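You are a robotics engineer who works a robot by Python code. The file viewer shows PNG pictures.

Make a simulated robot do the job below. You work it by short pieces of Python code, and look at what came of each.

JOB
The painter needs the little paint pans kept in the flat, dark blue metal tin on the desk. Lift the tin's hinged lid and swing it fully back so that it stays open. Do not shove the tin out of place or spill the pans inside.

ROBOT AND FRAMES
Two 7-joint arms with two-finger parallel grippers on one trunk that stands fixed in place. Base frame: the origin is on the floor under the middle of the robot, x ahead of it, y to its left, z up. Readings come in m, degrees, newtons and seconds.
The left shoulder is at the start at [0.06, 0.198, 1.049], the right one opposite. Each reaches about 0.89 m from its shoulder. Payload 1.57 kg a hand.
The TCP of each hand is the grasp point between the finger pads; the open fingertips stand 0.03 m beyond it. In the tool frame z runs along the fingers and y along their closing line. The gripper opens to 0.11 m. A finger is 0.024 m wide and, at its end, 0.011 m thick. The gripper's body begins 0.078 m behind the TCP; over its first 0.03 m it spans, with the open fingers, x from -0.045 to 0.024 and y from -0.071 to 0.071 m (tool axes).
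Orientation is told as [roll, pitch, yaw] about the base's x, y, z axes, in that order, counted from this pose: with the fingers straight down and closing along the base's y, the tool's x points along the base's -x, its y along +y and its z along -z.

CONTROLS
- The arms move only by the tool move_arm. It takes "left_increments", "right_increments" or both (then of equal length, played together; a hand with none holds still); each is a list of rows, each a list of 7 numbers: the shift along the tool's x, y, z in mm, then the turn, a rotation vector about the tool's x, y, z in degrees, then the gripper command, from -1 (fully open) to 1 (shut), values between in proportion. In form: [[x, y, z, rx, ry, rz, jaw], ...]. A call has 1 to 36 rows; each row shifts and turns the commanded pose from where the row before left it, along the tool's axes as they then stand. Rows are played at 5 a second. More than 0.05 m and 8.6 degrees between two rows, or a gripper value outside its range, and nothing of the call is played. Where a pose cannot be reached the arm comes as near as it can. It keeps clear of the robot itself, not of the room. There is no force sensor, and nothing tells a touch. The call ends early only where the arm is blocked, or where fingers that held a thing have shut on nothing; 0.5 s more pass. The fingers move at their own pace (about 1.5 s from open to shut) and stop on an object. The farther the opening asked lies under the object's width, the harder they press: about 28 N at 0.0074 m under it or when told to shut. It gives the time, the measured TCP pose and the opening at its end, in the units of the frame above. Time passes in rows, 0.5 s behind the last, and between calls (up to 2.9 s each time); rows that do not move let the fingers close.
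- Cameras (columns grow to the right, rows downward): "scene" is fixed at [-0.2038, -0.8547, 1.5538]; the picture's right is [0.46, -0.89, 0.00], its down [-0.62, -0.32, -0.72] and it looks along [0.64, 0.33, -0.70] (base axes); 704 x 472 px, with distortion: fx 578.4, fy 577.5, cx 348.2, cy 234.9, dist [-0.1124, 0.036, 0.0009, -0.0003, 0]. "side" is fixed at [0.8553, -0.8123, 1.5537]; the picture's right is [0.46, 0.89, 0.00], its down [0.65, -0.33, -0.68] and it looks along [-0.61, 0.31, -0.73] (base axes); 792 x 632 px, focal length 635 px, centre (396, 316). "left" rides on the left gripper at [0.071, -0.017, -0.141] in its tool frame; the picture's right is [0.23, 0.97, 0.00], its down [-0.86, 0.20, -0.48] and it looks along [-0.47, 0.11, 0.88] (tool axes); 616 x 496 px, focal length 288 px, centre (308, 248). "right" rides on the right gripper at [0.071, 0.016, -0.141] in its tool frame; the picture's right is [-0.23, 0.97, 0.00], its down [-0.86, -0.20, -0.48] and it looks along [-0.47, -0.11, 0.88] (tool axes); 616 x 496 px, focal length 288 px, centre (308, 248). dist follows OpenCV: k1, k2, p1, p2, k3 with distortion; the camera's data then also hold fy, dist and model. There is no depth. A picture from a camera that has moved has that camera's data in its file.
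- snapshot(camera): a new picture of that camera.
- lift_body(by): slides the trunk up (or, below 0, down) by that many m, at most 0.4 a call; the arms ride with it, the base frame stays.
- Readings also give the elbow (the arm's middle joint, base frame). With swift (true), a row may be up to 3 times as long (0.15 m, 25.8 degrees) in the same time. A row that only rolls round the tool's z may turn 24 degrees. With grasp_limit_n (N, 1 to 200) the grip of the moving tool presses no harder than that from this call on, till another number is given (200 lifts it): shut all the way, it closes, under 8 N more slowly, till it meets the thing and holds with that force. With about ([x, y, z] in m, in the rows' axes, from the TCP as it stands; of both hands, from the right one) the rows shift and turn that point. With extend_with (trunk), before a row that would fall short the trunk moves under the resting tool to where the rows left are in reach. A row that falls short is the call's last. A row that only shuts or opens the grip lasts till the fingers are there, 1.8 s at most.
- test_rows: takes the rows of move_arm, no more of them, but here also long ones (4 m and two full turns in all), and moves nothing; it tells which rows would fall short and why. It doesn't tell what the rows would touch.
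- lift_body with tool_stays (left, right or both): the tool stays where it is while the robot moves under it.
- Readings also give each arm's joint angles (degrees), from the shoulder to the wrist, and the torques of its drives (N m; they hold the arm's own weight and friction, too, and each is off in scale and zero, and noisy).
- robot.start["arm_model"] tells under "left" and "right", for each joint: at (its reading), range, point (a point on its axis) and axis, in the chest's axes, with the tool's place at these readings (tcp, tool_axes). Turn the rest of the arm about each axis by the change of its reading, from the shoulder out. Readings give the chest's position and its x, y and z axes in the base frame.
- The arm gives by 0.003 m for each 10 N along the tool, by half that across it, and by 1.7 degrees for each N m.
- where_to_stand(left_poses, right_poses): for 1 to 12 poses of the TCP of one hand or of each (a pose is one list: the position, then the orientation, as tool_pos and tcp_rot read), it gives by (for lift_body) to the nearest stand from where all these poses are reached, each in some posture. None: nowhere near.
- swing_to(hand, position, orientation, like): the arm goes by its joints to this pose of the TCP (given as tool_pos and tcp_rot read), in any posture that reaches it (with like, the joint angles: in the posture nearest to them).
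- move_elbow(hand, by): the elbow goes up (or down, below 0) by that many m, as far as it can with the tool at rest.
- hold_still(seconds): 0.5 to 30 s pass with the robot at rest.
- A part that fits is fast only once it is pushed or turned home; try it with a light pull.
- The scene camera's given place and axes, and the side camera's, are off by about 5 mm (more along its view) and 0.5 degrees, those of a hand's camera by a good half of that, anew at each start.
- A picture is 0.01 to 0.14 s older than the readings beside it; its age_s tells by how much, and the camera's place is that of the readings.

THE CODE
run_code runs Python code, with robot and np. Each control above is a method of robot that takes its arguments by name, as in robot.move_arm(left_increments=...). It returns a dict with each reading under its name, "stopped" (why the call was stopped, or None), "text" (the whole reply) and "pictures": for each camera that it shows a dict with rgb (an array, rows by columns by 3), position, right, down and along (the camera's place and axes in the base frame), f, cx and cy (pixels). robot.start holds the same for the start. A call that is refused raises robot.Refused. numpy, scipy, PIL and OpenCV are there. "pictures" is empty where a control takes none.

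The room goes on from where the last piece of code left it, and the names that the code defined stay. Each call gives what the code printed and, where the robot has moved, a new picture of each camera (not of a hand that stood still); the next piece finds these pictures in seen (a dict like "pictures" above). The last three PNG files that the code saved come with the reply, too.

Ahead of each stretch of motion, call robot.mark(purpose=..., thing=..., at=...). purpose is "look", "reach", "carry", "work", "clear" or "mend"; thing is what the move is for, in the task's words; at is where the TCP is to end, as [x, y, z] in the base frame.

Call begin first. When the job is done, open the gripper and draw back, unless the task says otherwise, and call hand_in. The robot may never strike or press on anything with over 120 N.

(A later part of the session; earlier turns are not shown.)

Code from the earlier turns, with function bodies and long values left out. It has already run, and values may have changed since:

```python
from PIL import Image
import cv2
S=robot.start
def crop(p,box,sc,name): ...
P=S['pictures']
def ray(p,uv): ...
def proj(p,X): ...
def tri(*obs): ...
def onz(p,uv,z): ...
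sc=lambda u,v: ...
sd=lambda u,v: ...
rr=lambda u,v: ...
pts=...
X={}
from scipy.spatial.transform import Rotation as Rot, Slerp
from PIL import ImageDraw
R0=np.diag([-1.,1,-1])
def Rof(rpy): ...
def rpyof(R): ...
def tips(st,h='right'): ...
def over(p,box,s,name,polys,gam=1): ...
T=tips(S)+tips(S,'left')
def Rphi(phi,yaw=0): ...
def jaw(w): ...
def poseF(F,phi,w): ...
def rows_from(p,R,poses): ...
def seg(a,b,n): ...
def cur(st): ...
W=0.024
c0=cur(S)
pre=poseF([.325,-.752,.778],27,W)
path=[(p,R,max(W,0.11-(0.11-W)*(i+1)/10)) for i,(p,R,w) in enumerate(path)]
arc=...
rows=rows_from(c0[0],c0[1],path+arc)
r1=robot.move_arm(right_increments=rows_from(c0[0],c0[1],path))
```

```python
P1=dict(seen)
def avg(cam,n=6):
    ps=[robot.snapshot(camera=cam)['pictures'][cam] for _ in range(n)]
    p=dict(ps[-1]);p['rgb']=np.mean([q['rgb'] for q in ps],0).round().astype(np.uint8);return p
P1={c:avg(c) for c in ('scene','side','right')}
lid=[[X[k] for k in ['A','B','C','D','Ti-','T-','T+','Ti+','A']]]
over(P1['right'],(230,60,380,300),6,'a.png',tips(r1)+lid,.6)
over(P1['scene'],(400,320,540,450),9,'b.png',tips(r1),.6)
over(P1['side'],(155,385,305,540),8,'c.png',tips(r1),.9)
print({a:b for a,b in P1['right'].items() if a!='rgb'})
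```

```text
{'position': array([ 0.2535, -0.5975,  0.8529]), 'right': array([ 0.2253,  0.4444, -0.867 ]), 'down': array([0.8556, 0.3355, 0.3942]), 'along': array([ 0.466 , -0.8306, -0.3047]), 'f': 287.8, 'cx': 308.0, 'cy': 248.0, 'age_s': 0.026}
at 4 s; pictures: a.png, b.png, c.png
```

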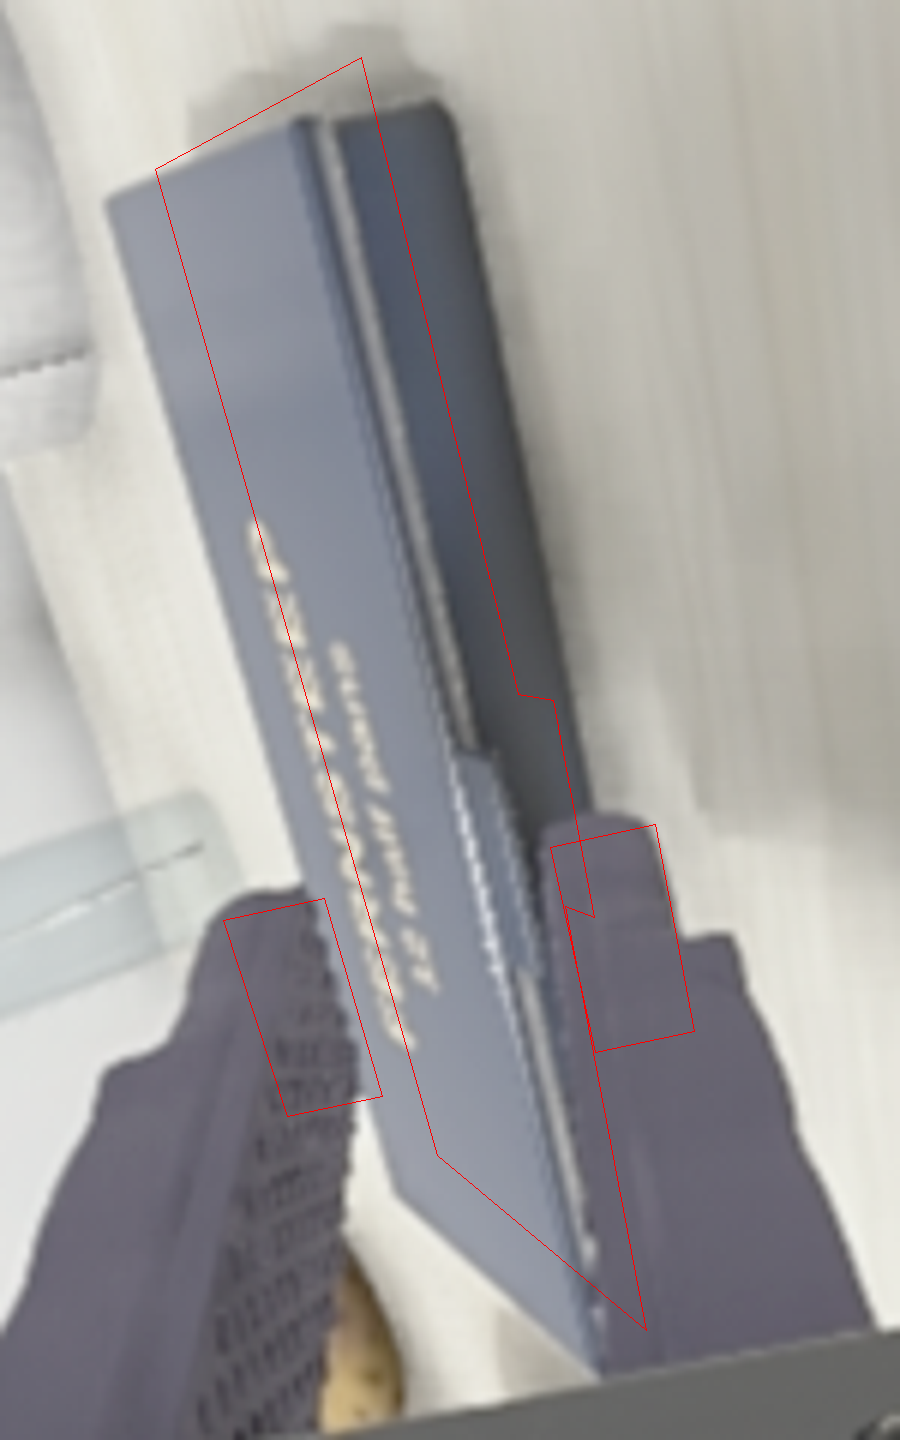

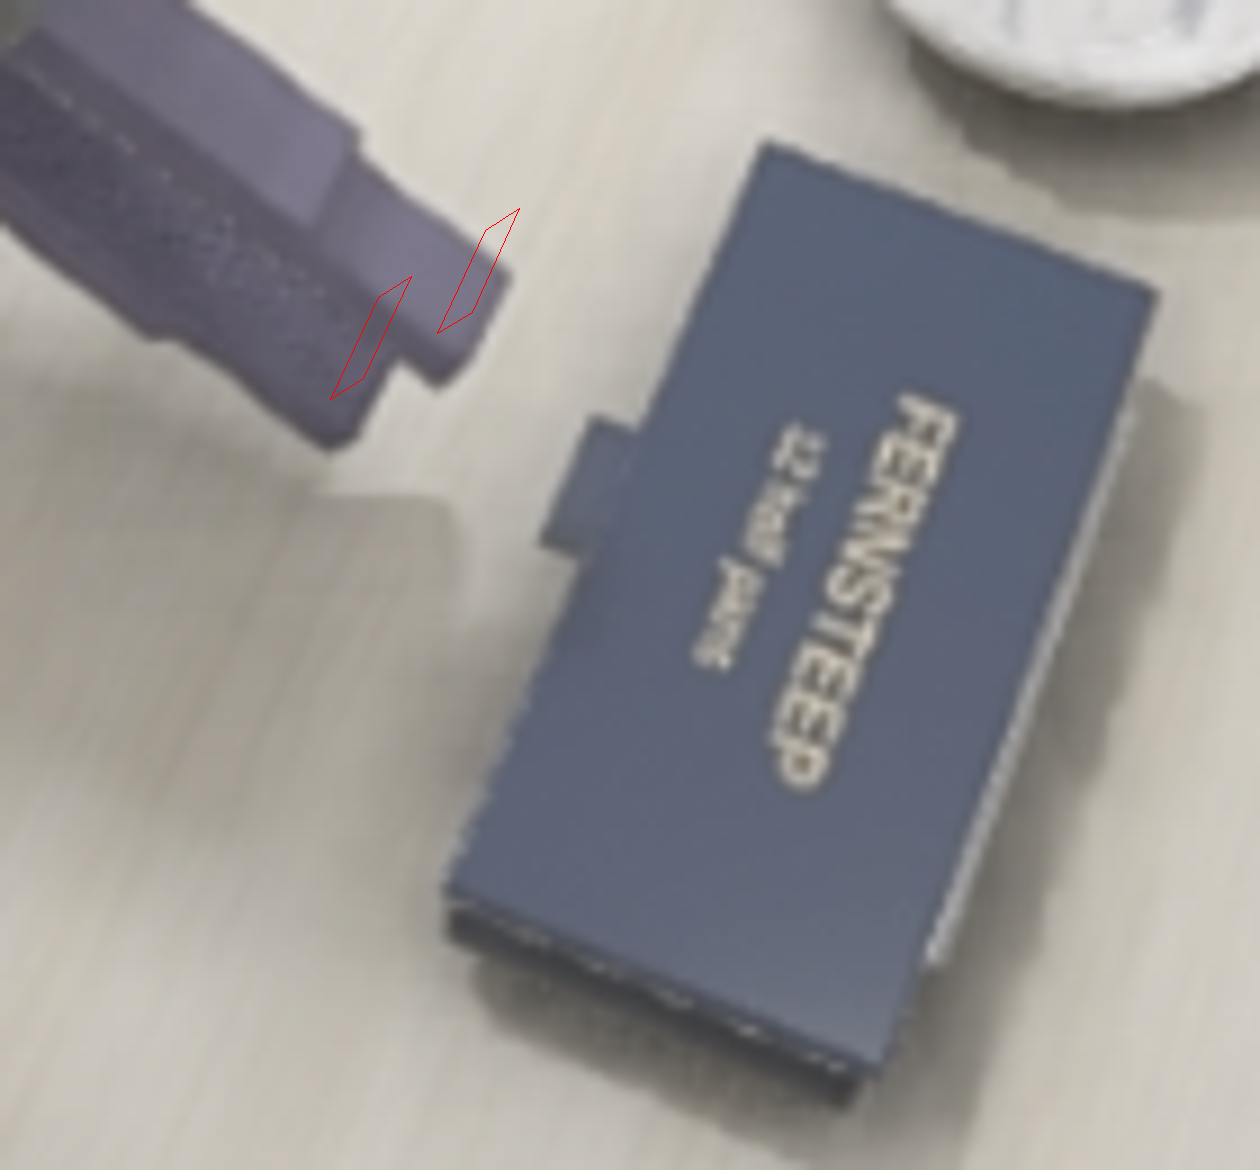

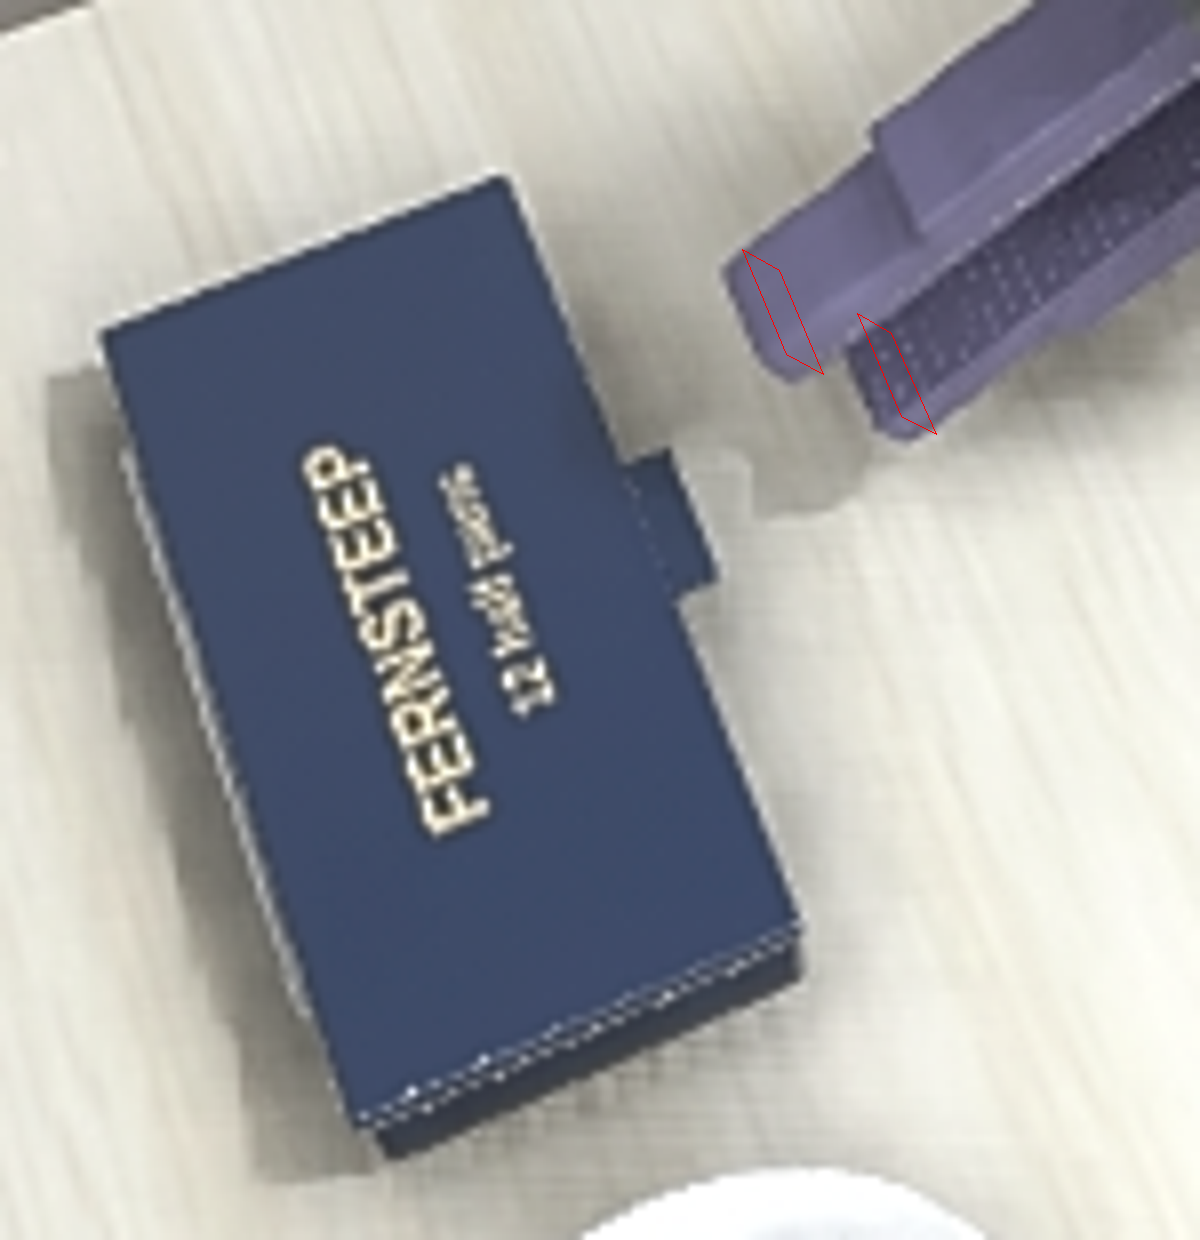

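```python
from scipy.optimize import least_squares
def adj(p,d):
    q=dict(p);M=np.stack([p['right'],p['down'],p['along']],1)
    q['position']=np.array(p['position'])+M@d[:3]
    M=M@Rot.from_rotvec(d[3:]).as_matrix();q['right'],q['down'],q['along']=M.T;return q
tc=lambda st,h='right':[t[:4].mean(0) for t in tips(st,h)]   # +y finger, -y finger
fo=[]
def addf(cam,p,pt,off,s): fo.append((cam,p,pt,proj(p,pt)[0]+np.array(off),s))
a,b=tc(S);c,d=tc(S,'left');e,f=tc(r1)
for pt,off in [(a,(-1.2,4.4)),(b,(-1,4.2)),(c,(-1.4,4.2)),(d,(-1.3,4)),(e,(-.3,6.3)),(f,(-.2,6.6))]: addf('scene',P['scene'],pt,off,.5)
for pt,off in [(a,(-3.9,.9)),(b,(-4,1.4)),(c,(-3.9,-.1)),(d,(-4,0)),(e,(-2.9,1.7)),(f,(-3,1.9))]: addf('side',P['side'],pt,off,.5)
addf('right',P['right'],a,(-3.7,-.5),1.3);addf('right',P['right'],b,(-5.5,0),1.3)
addf('right',P1['right'],e,(-2.2,-2.3),1.);addf('right',P1['right'],f,(-3.3,-1.5),1.)
r6=lambda u,v:(230+u/6-.5,60+v/6-.5)
to=[('scene',P['scene'],k,pts[k][0],.4) for k in ['A','B','C','D','T+','T-','Ti+','Ti-']]+[('side',P['side'],k,pts[k][1],.4) for k in ['A','B','C','D','T+','T-','Ti+','Ti-']]
to+=[('right',P['right'],k,v,.8) for k,v in {'A':rr(420,665),'B':rr(193,713),'T+':rr(293,445),'T-':rr(220,344)}.items()]
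to+=[('right',P1['right'],k,v,.6) for k,v in {'C':r6(104,202),'D':r6(292,118),'B':r6(397,1193),'A':r6(603,1385),'T-':r6(487,757),'Ti-':r6(452,755),'Ti+':r6(516,965)}.items()]
def model(t):
    x0,y0,z,yaw,L,Wd,td,tw,tz=t;R=Rot.from_euler('z',yaw).as_matrix()
    m={'A':(L/2,0,0),'B':(L/2,-Wd,0),'C':(-L/2,-Wd,0),'D':(-L/2,0,0),'T+':(tw/2,td,tz),'T-':(-tw/2,td,tz),'Ti+':(tw/2,0,tz),'Ti-':(-tw/2,0,tz)}
    return {k:np.array([x0,y0,z])+R@np.array(v) for k,v in m.items()}
ix={'scene':0,'side':6,'right':12}
def res(v):
    m=model(v[18:]);o=[]
    for cam,p,pt,uv,s in fo:o+=list((proj(adj(p,v[ix[cam]:ix[cam]+6]),pt)[0]-uv)/s)
    for cam,p,k,uv,s in to:o+=list((proj(adj(p,v[ix[cam]:ix[cam]+6]),m[k])[0]-uv)/s)
    sg=np.array([.005,.005,.008,.009,.009,.009]*2+[.003,.003,.004,.005,.005,.005])
    return np.r_[o,v[:18]/sg]
v0=np.r_[np.zeros(18),.325,-.797,.76,0,.17,.076,.009,.03,0]
fit=least_squares(res,v0,x_scale=.001);V=fit.x
print(V[:18].reshape(3,6));print(V[18:]);print(np.sqrt(np.diag(np.linalg.inv(fit.jac.T@fit.jac)))[18:]);print(np.round(fit.fun,1))
M=model(V[18:]);cal=lambda c,p:adj(p,V[ix[c]:ix[c]+6])
pr=cal('right',P1['right'])
def ony(p,uv,y):
    o,d=ray(p,uv);return o+d*(y-o[1])/d[1]
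for nm,uv,y in [('bottom',r6(470,200),V[19]-.001),('bottom',r6(592,800),V[19]-.001),('lid under',r6(317,125),V[19]),('rim under',r6(335,125),V[19]),('tab under',r6(500,756),V[19]+V[24])]: print(nm,ony(pr,uv,y))
print('desk',tri((cal('scene',P['scene']),(191,365)),(cal('side',P['side']),(428,290)),(cal('right',P['right']),(255,29))))
print('hinge -x end',tri((cal('scene',P['scene']),sc(592,855)),(cal('side',P['side']),sd(166,372))))
print('hinge +x end',tri((cal('scene',P['scene']),sc(765,345)),(cal('side',P['side']),sd(345,938))))
for k in ['bottle','roll']:print(k,tri((cal('scene',P['scene']),pts[k][0]),(cal('side',P['side']),pts[k][1])))
lid=[[M[k] for k in ['A','B','C','D','Ti-','T-','T+','Ti+','A']]]
over(pr,(280,160,360,250),12,'a.png',tips(r1)+lid,.55)
over(pr,(240,60,320,130),12,'b.png',lid,.55)
```

```text
[[ 0.0003  0.0001  0.0055  0.009   0.0007 -0.0022]
 [ 0.0035 -0.0031 -0.0002 -0.0015  0.0015  0.0039]
 [ 0.0018  0.0002  0.002  -0.0028  0.0019  0.0004]]
[ 0.3298 -0.7934  0.7692  0.0018  0.1695  0.0756  0.0084  0.0296 -0.0015]
[0.0004 0.0004 0.0004 0.0021 0.0005 0.0003 0.0003 0.0004 0.0003]
[-0.4 -0.1 -0.4  0.9  0.3 -0.5  0.2  0.2  0.3 -0.1  0.3 -0.8  0.1 -0.3
  0.3 -0.6 -0.3  0.1  0.   0.5  0.1  0.1  0.  -0.   1.  -0.9  1.  -0.9
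 -0.9  0.9 -0.4  0.2 -0.9  0.8 -0.8 -0.3  0.2  2.1  0.1 -1.5  0.5 -0.4
 -0.1 -0.6  0.2 -0.1  0.5  0.2  0.5 -1.  -0.3  0.7  0.6 -0.3  0.5  0.9
  0.8  0.2 -1.2 -0.2 -0.5  0.1 -0.4 -0.2  0.9 -0.  -0.   0.4  0.1 -0.2
 -0.3  0.2 -0.7 -0.7  0.5  0.4 -0.4  1.7 -0.8 -0.4  0.6  1.   1.8 -1.4
 -1.8 -0.4  0.1  0.   0.7  1.   0.1 -0.2  0.7 -0.6 -0.  -0.2  0.2  0.4
  0.6  0.1  0.5 -0.6  0.4  0.1]
bottom [ 0.2565 -0.7944  0.7503]
bottom [ 0.3279 -0.7944  0.7503]
lid under [ 0.246  -0.7934  0.7669]
rim under [ 0.2464 -0.7934  0.7648]
tab under [ 0.3149 -0.785   0.7662]
desk (array([ 0.1536, -0.3813,  0.7447]), [np.float64(0.0004857573314376814), np.float64(0.0006874837289323566), np.float64(0.0003816002937959008)])
hinge -x end (array([ 0.2696, -0.8714,  0.766 ]), [np.float64(0.00022463436725958782), np.float64(0.00022463436725964514)])
hinge +x end (array([ 0.3925, -0.8707,  0.7684]), [np.float64(0.000935380846917074), np.float64(0.0009353808469169557)])
bottle (array([ 0.3786, -0.991 ,  0.8879]), [np.float64(0.0004742220794124498), np.float64(0.0004742220794122463)])
roll (array([ 0.2291, -1.0074,  0.9788]), [np.float64(0.003644349290597995), np.float64(0.003644349290598161)])
at 4 s; pictures: a.png, b.png
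```

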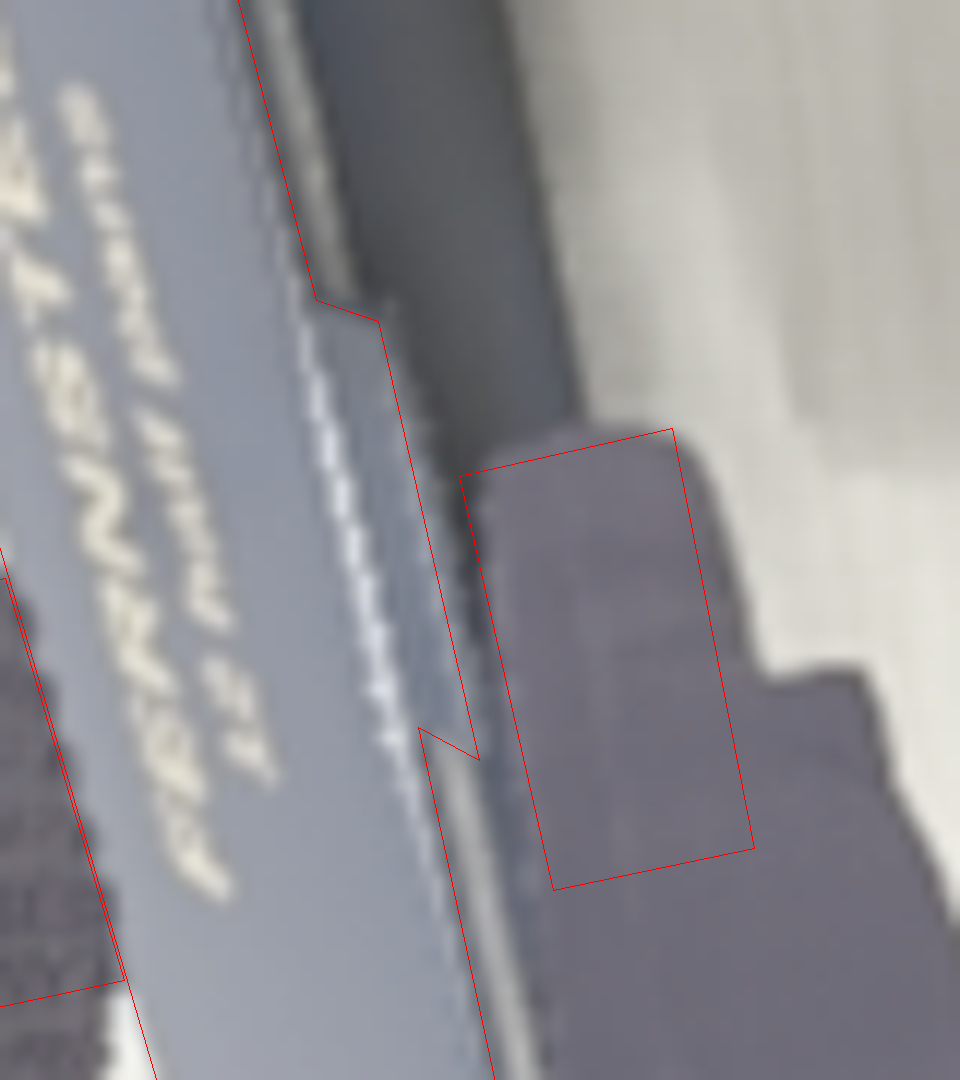

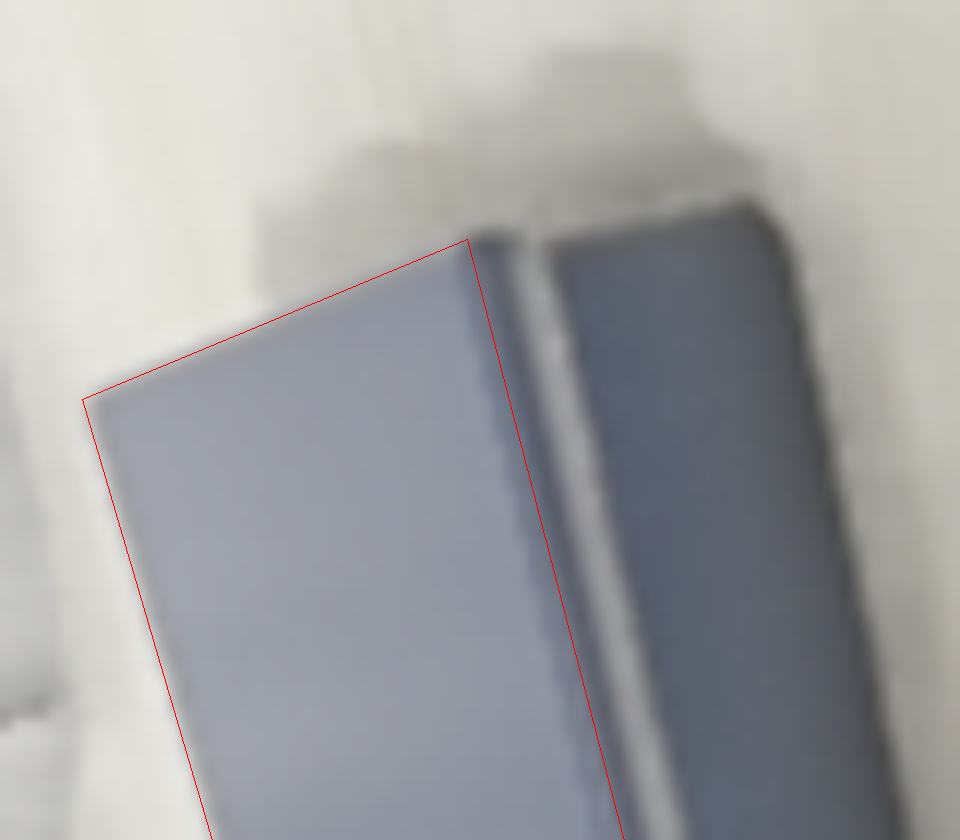

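```python
def warp(p,z,xr,yr,st=.0005):
    xs=np.arange(*xr,st);ys=np.arange(*yr,st);G=np.stack(np.meshgrid(xs,ys),-1).reshape(-1,2)
    uv=proj(p,np.c_[G,np.full(len(G),z)]).reshape(len(ys),len(xs),2).astype(np.float32)
    return cv2.remap(p['rgb'].astype(np.float32),uv[...,0],uv[...,1],cv2.INTER_CUBIC)
def hp(a):
    g=np.log(np.maximum(a[...,2],1));return cv2.GaussianBlur(g,(0,0),2)-cv2.GaussianBlur(g,(0,0),8)
ps,pc=cal('side',P1['side']),cal('scene',P1['scene'])
for nm,(pa,pb),xr,yr in [('R/side',(pr,ps),(.20,.27),(-.77,-.68)),('R/scene',(pr,pc),(.20,.29),(-.77,-.68)),('R/side2',(pr,ps),(.17,.225),(-.92,-.78)),('sc/side',(pc,ps),(.17,.45),(-.94,-.88)),('blot',(cal('scene',P['scene']),cal('side',P['side'])),(.41,.50),(-.49,-.42)),('blotR',(cal('right',P['right']),cal('side',P['side'])),(.41,.50),(-.49,-.42))]:
    zs=np.arange(.738,.758,.001);cs=[np.corrcoef(hp(warp(pa,z,xr,yr)).ravel(),hp(warp(pb,z,xr,yr)).ravel())[0,1] for z in zs]
    print(nm,round(zs[np.argmax(cs)],4),np.round(cs,2))
```

```text
R/side 0.738 [ 0.    0.   -0.   -0.01 -0.01 -0.02 -0.02 -0.02 -0.02 -0.02 -0.01 -0.01
 -0.01 -0.01 -0.01 -0.02 -0.02 -0.02 -0.02 -0.01 -0.  ]
R/scene 0.738 [ 0.   -0.   -0.   -0.01 -0.01 -0.01 -0.02 -0.02 -0.03 -0.03 -0.02 -0.01
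 -0.01 -0.02 -0.02 -0.03 -0.03 -0.02 -0.02 -0.02 -0.03]
R/side2 0.758 [ 0.    0.    0.    0.    0.    0.01  0.02  0.02  0.02  0.01 -0.   -0.
 -0.01 -0.    0.    0.01  0.02  0.02  0.02  0.02  0.02]
sc/side 0.749 [0.12 0.12 0.12 0.12 0.12 0.12 0.12 0.13 0.13 0.14 0.14 0.14 0.14 0.14
 0.14 0.13 0.13 0.13 0.12 0.12 0.12]
blot 0.749 [0.   0.03 0.04 0.05 0.05 0.06 0.1  0.19 0.37 0.62 0.85 0.96 0.87 0.65
 0.39 0.2  0.1  0.06 0.04 0.04 0.03]
blotR 0.75 [-0.   -0.03 -0.06 -0.1  -0.12 -0.13 -0.14 -0.13 -0.05  0.15  0.45  0.75
  0.91  0.84  0.59  0.31  0.11  0.02 -0.   -0.01 -0.01]
at 4 s; pictures: none, as the robot has not moved
```

```python
def Fof(st):
    p,R,w=cur(st);return p+R@np.array([0,w/2,.03])
c1=cur(r1);F1=Fof(r1)
Ft=np.array([.3298,-.780,.7625])
ps_=[]
for t in [.15,.42,.72,.92,1]:
    F=F1+(Ft-F1)*t;F[2]=F1[2]+(Ft[2]-F1[2])*(1-(1-t)**1.5);ps_.append(poseF(F,27,W))
robot.mark(purpose='reach',thing="the tab of the tin's hinged lid",at=[float(a) for a in ps_[-1][0]])
r2=robot.move_arm(right_increments=rows_from(c1[0],c1[1],ps_))
print(r2['text']);print(Fof(r2))
P2={c:cal(c,avg(c,4)) for c in ('scene','side','right')}
over(P2['right'],(260,160,380,280),8,'a.png',tips(r2)+lid,.55)
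over(P2['scene'],(420,335,500,405),12,'b.png',tips(r2)+lid,.6)
over(P2['side'],(205,410,295,480),12,'c.png',tips(r2)+lid,.9)
```

```text
time_s: 5.5
left_tool_pos: [0.3858, -0.0678, 1.037]
left_tcp_rot: [0.2, 0.2, 0.0]
left_width: 0.1099
left_joint angles: [-57.1, 24.0, -14.7, 97.6, -9.0, 73.2, 46.5]
left_joint torques: [-2.89, -9.71, 2.03, -7.12, 0.1, 0.02, -0.02]
left_elbow: [0.1527, 0.1697, 1.3447]
right_tool_pos: [0.3291, -0.759, 0.7881]
right_tcp_rot: [-62.9, 0.1, 0.0]
right_width: 0.024
right_joint angles: [57.6, 39.1, 4.1, 102.3, -134.4, 54.7, 61.3]
right_joint torques: [-2.43, -12.02, 1.46, -5.4, -0.46, 1.2, 0.0]
right_elbow: [0.1845, -0.4472, 1.1868]
right joints allow a turn about the tool's z of: [150.0, -320.0]
trunk travel left (down, up): [-0.497, 0.093]
chest position: [0.0006, -0.0021, 1.0482]
chest axes: [[1.0, 0.0, -0.0012], [0.0, 1.0, 0.0017], [0.0012, -0.0017, 1.0]]
[ 0.3291 -0.7802  0.7638]
at 6 s; pictures: scene, right, side, a.png, b.png, c.png
```

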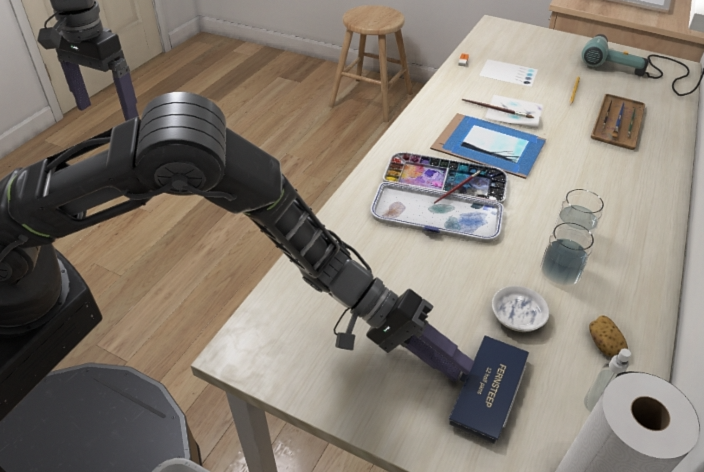

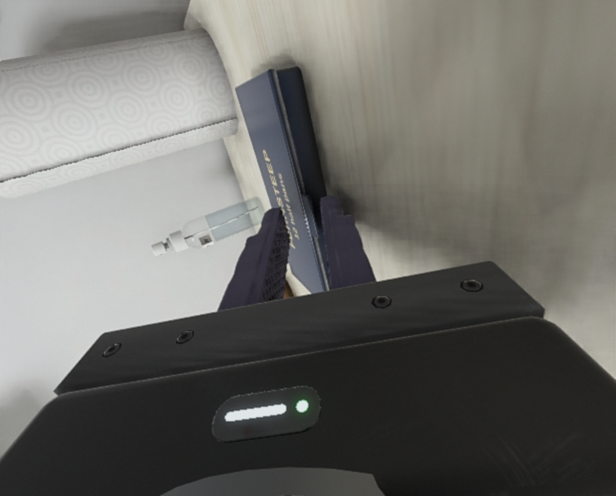

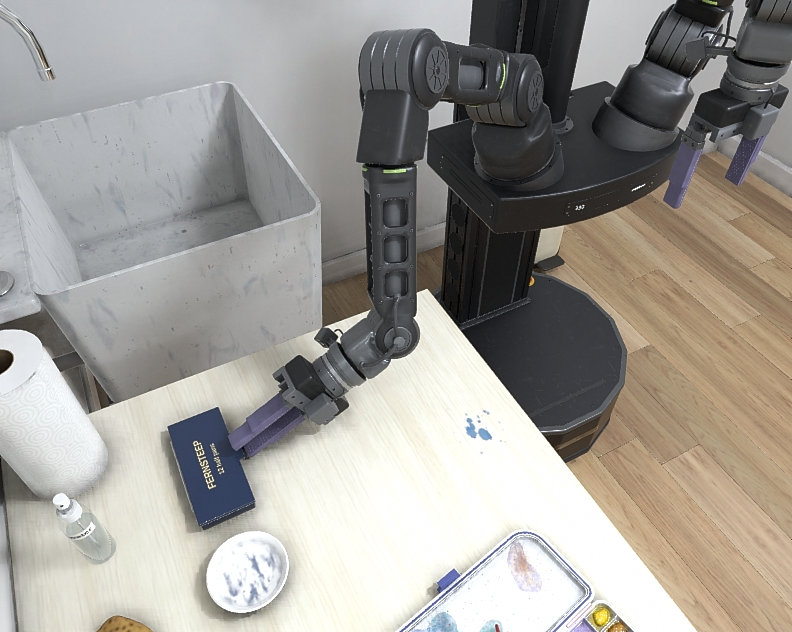

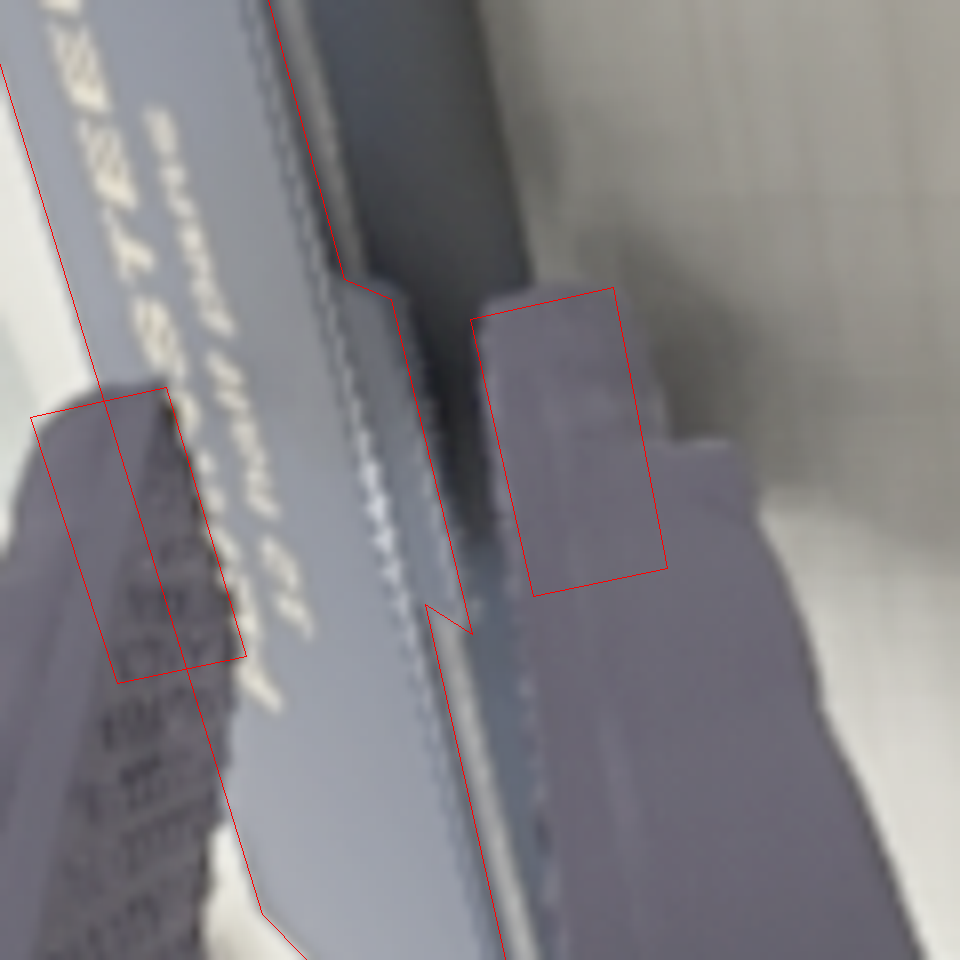

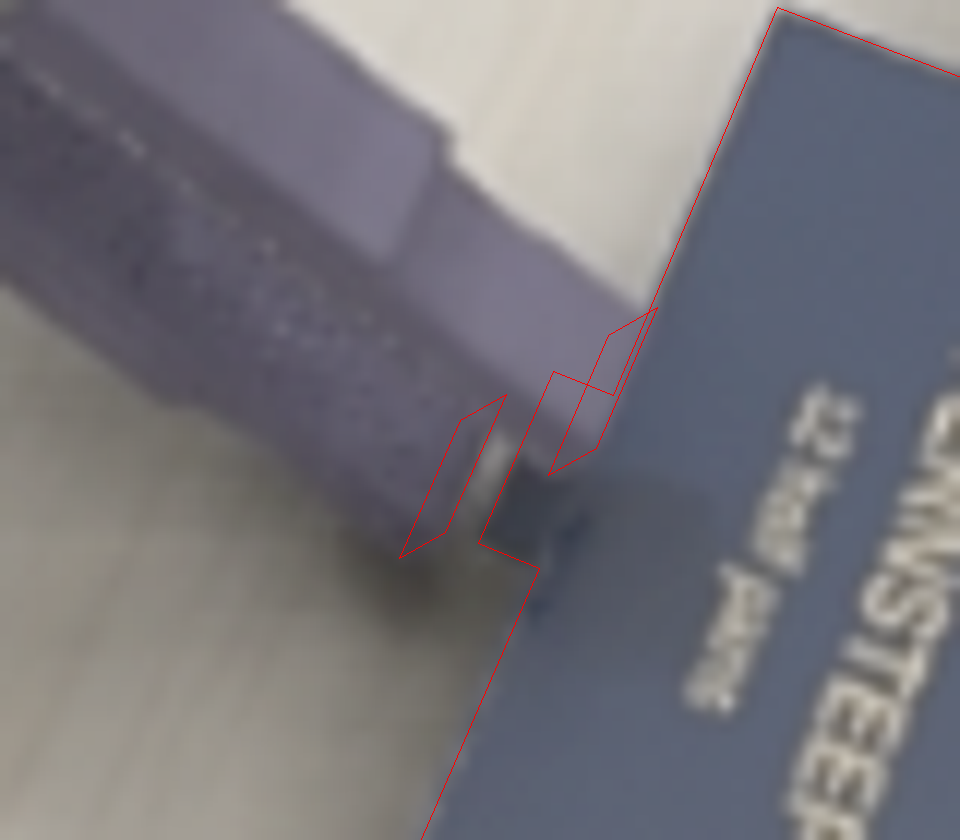

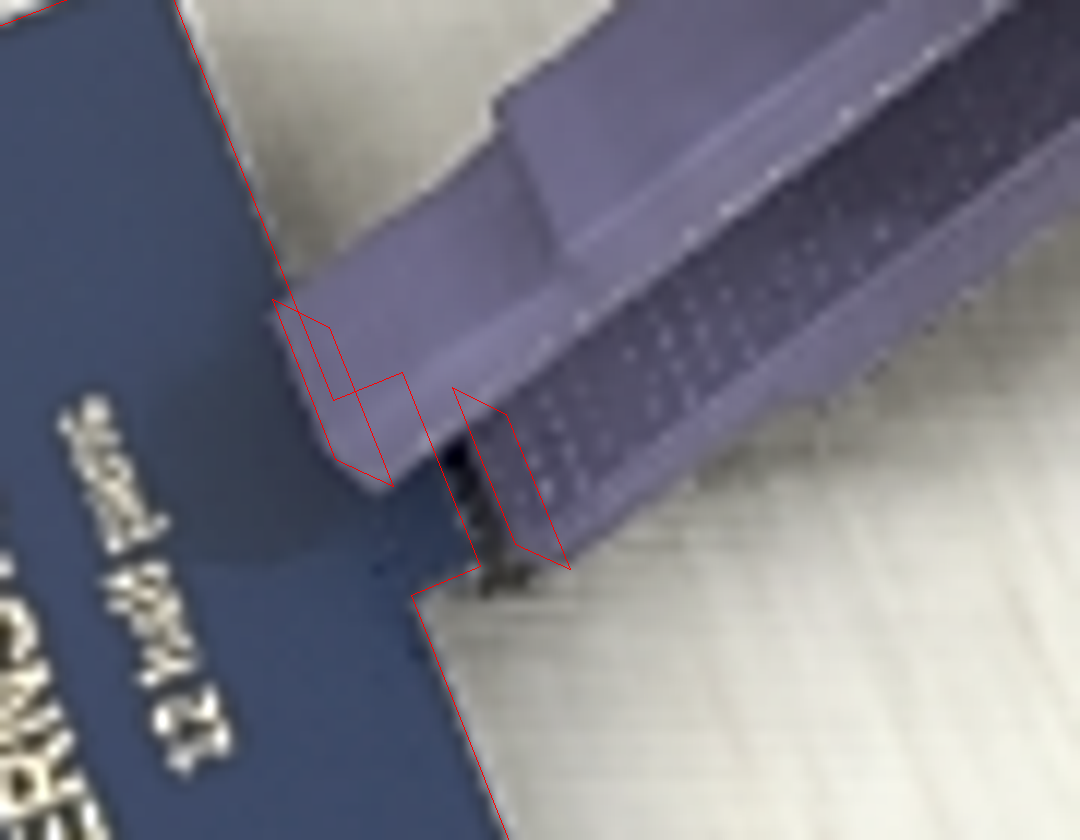

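```python
HY,HZ,XC=-.8705,.767,.3298
def arcpt(th,r): return np.array([XC,HY+r*np.cos(np.radians(th)),HZ+r*np.sin(np.radians(th))])
c2=cur(r2)
ins=[poseF([XC,y,z],27,W) for y,z in [(-.7825,.7620),(-.7875,.7612),(-.7910,.7612)]]
robot.mark(purpose='reach',thing="under the tab of the tin's hinged lid",at=[float(a) for a in ins[-1][0]])
r3=robot.move_arm(right_increments=rows_from(c2[0],c2[1],ins))
F3=Fof(r3);print(F3,r3['stopped'])
over(cal('right',r3['pictures']['right']),(260,160,380,280),8,'a.png',tips(r3)+lid,.55)
if r3['stopped'] is None and F3[1]<-.789 and F3[2]<.7645:
    c3=cur(r3)
    up=[poseF(arcpt(t,.0855)+Rphi(27)[:,2]*.0068-[0,0,.0008],27,W) for t in [1,4,8,12,15]]
    robot.mark(purpose='work',thing="lift the tin's hinged lid",at=[float(a) for a in up[-1][0]])
    r4=robot.move_arm(right_increments=rows_from(c3[0],c3[1],up))
    print(Fof(r4),r4['stopped'])
    def lidat(th):
        R=Rot.from_euler('x',th,degrees=True).as_matrix();H=np.array([0,HY,HZ]);return [[H+R@(q-H) for q in lid[0]]]
    P4={c:cal(c,avg(c,4)) for c in ('scene','side','right')}
    over(P4['right'],(240,50,400,300),5,'b.png',lid+lidat(15),.55)
    over(P4['side'],(155,385,305,540),7,'c.png',lid+lidat(15),.8)
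```

```text
[ 0.3307 -0.7892  0.7602] None
Traceback (most recent call last):
  File "code10", line 9, in <module>
    over(cal('right',r3['pictures']['right']),(260,160,380,280),8,'a.png',tips(r3)+lid,.55)
                     ~~~~~~~~~~~~~~^^^^^^^^^
KeyError: 'right'
at 7 s; pictures: scene, right, side
```

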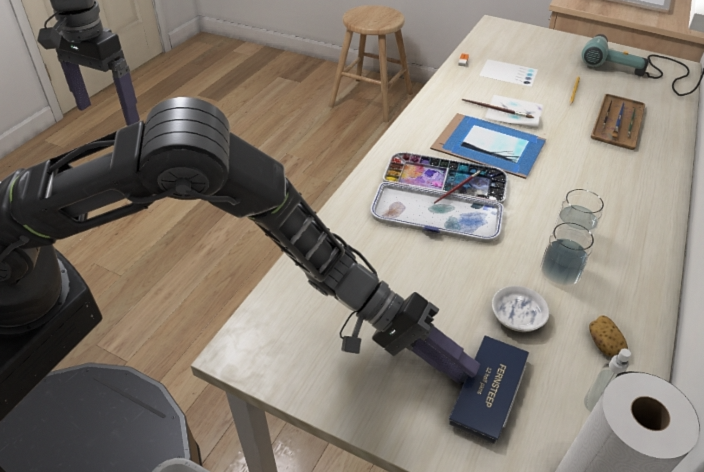

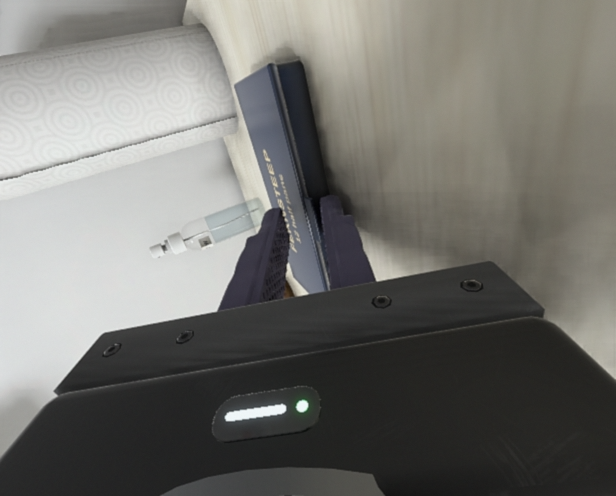

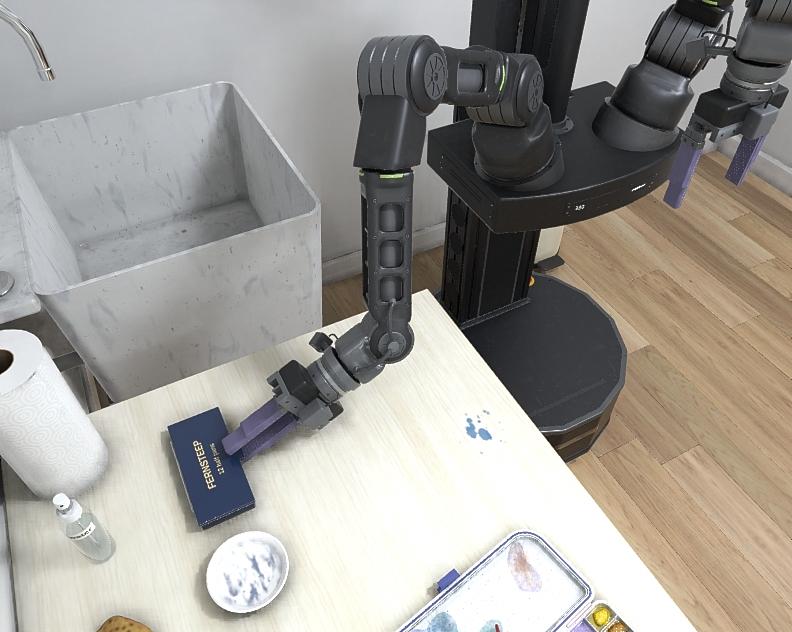

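```python
c3=cur(r3)
up=[poseF([XC,-.7910,.7622],27,W)]+[poseF(arcpt(t,.0855)+Rphi(27)[:,2]*.0068-[0,0,.0008],27,W) for t in [1.5,4.5,8.5,12.5,15]]
robot.mark(purpose='work',thing="lift the tin's hinged lid",at=[float(a) for a in up[-1][0]])
r4=robot.move_arm(right_increments=rows_from(c3[0],c3[1],up))
print(Fof(r4),arcpt(15,.0855)+Rphi(27)[:,2]*.0068-[0,0,.0008],r4['stopped'])
def lidat(th):
    R=Rot.from_euler('x',th,degrees=True).as_matrix();H=np.array([0,HY,HZ]);return [[H+R@(q-H) for q in lid[0]]]
P4={c:cal(c,avg(c,4)) for c in ('scene','side','right')}
over(P4['right'],(240,50,400,300),5,'b.png',lid+lidat(15),.55)
over(P4['side'],(155,385,305,540),7,'c.png',lid+lidat(15),.8)
```

```text
[ 0.3305 -0.7957  0.7836] [ 0.3298 -0.794   0.7852] None
at 8 s; pictures: scene, right, side, b.png, c.png
```

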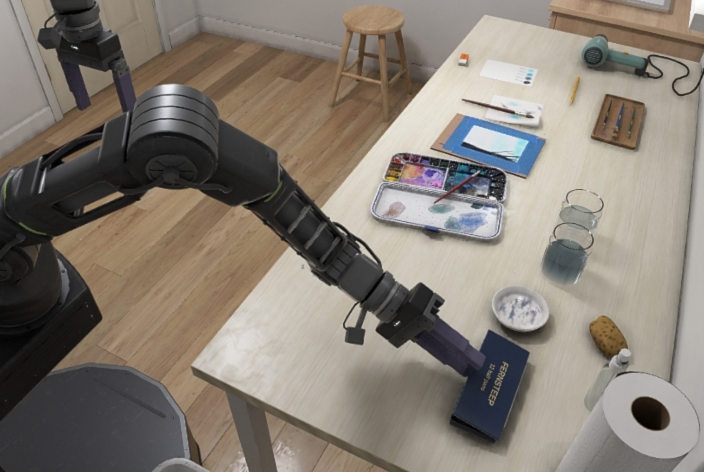

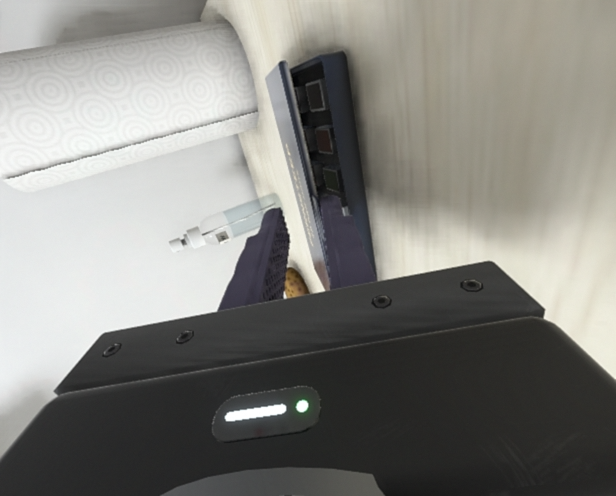

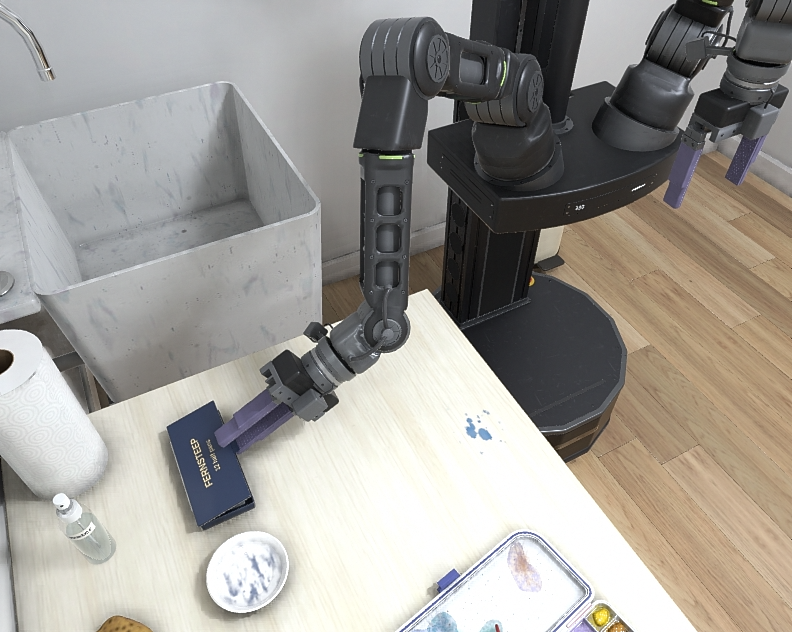

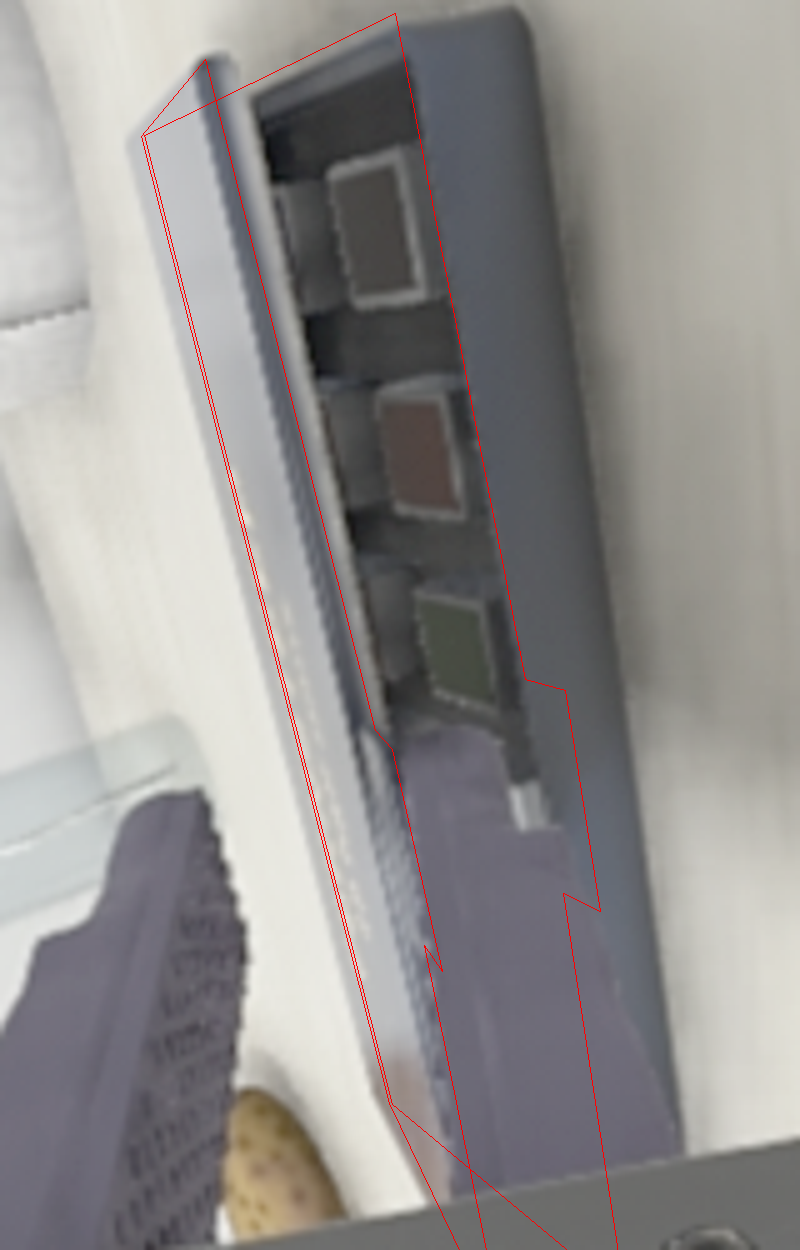

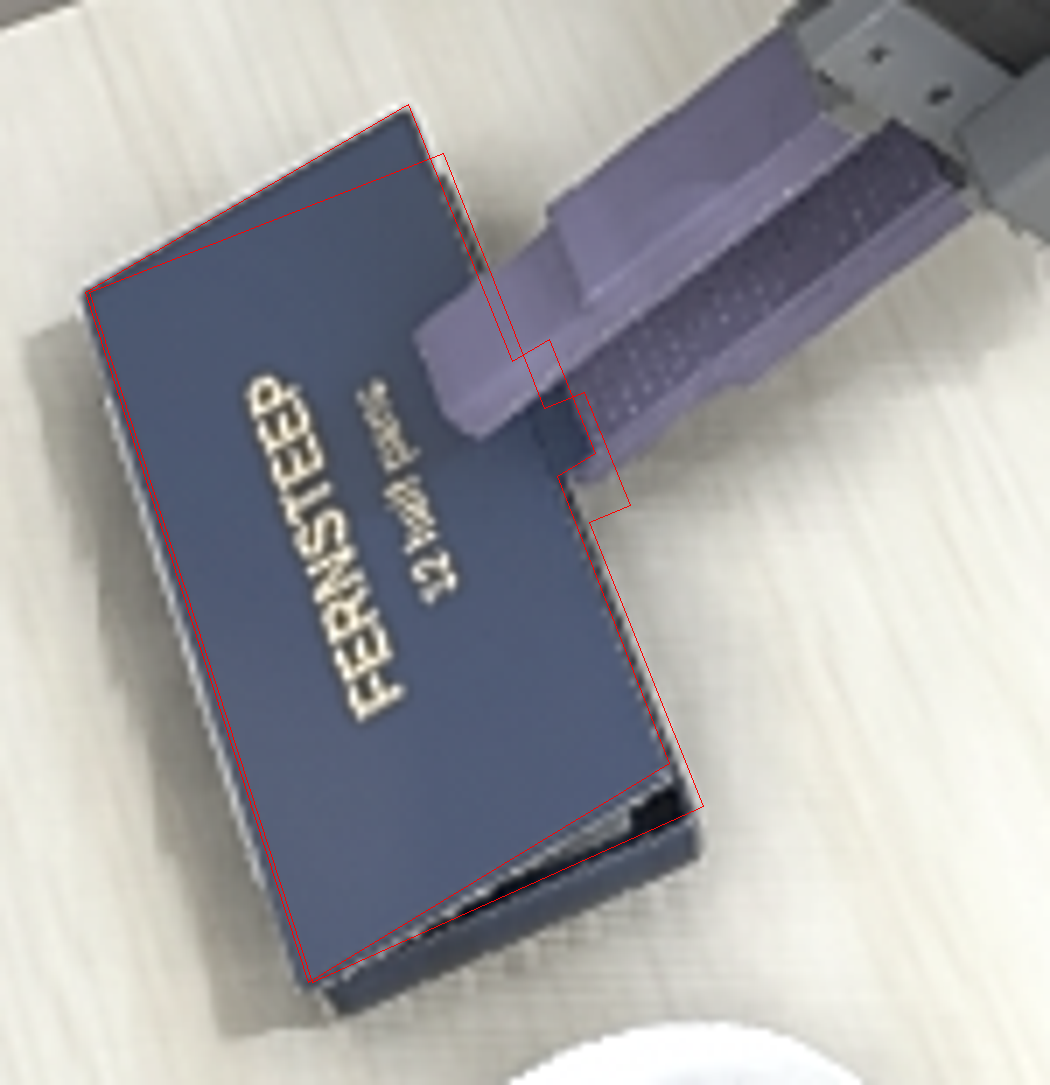

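```python
c4=cur(r4)
ths=[17.5,22,28,35,42,49,56,63,70,76,82,87,91,94,95]
sw=[poseF(arcpt(t,np.interp(t,[15,28,85],[.077,.077,.064])),float(np.interp(t,[28,95],[27,48])),W) for t in ths]
rw=rows_from(c4[0],c4[1],sw)
robot.mark(purpose='work',thing="swing the tin's hinged lid back",at=[float(a) for a in sw[-1][0]])
r5=robot.move_arm(right_increments=rw)
print(r5['text']);print(Fof(r5),arcpt(95,.064),r5['stopped'])
P5={c:cal(c,avg(c,4)) for c in ('scene','side','right')}
over(P5['right'],(260,0,480,300),4,'a.png',lid+lidat(96),.7)
over(P5['scene'],(430,310,570,450),8,'b.png',lid+lidat(96),.7)
over(P5['side'],(135,375,285,540),7,'c.png',lid+lidat(96),.8)
```

```text
time_s: 11.4
left_tool_pos: [0.3858, -0.0678, 1.037]
left_tcp_rot: [0.2, 0.2, 0.0]
left_width: 0.1099
left_joint angles: [-57.1, 24.0, -14.7, 97.6, -9.0, 73.2, 46.4]
left_joint torques: [-2.88, -9.41, 2.09, -7.38, 0.1, 0.03, 0.0]
left_elbow: [0.1527, 0.1697, 1.3447]
right_tool_pos: [0.3289, -0.8636, 0.8626]
right_tcp_rot: [-42.2, 0.0, 0.1]
right_width: 0.024
right_joint angles: [67.7, 36.5, 11.6, 70.3, -71.0, 33.1, -13.2]
right_joint torques: [-1.64, -13.58, 1.75, -8.59, -0.38, -0.13, -0.08]
right_elbow: [0.1456, -0.4565, 1.196]
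right joints allow a turn about the tool's z of: [260.0, -160.0]
trunk travel left (down, up): [-0.497, 0.093]
chest position: [0.0005, -0.0022, 1.0482]
chest axes: [[1.0, 0.0, -0.0011], [0.0, 1.0, 0.0018], [0.0011, -0.0018, 1.0]]
[ 0.3289 -0.8749  0.8323] [ 0.3298 -0.8761  0.8308] None
at 11 s; pictures: scene, right, side, a.png, b.png, c.png
```

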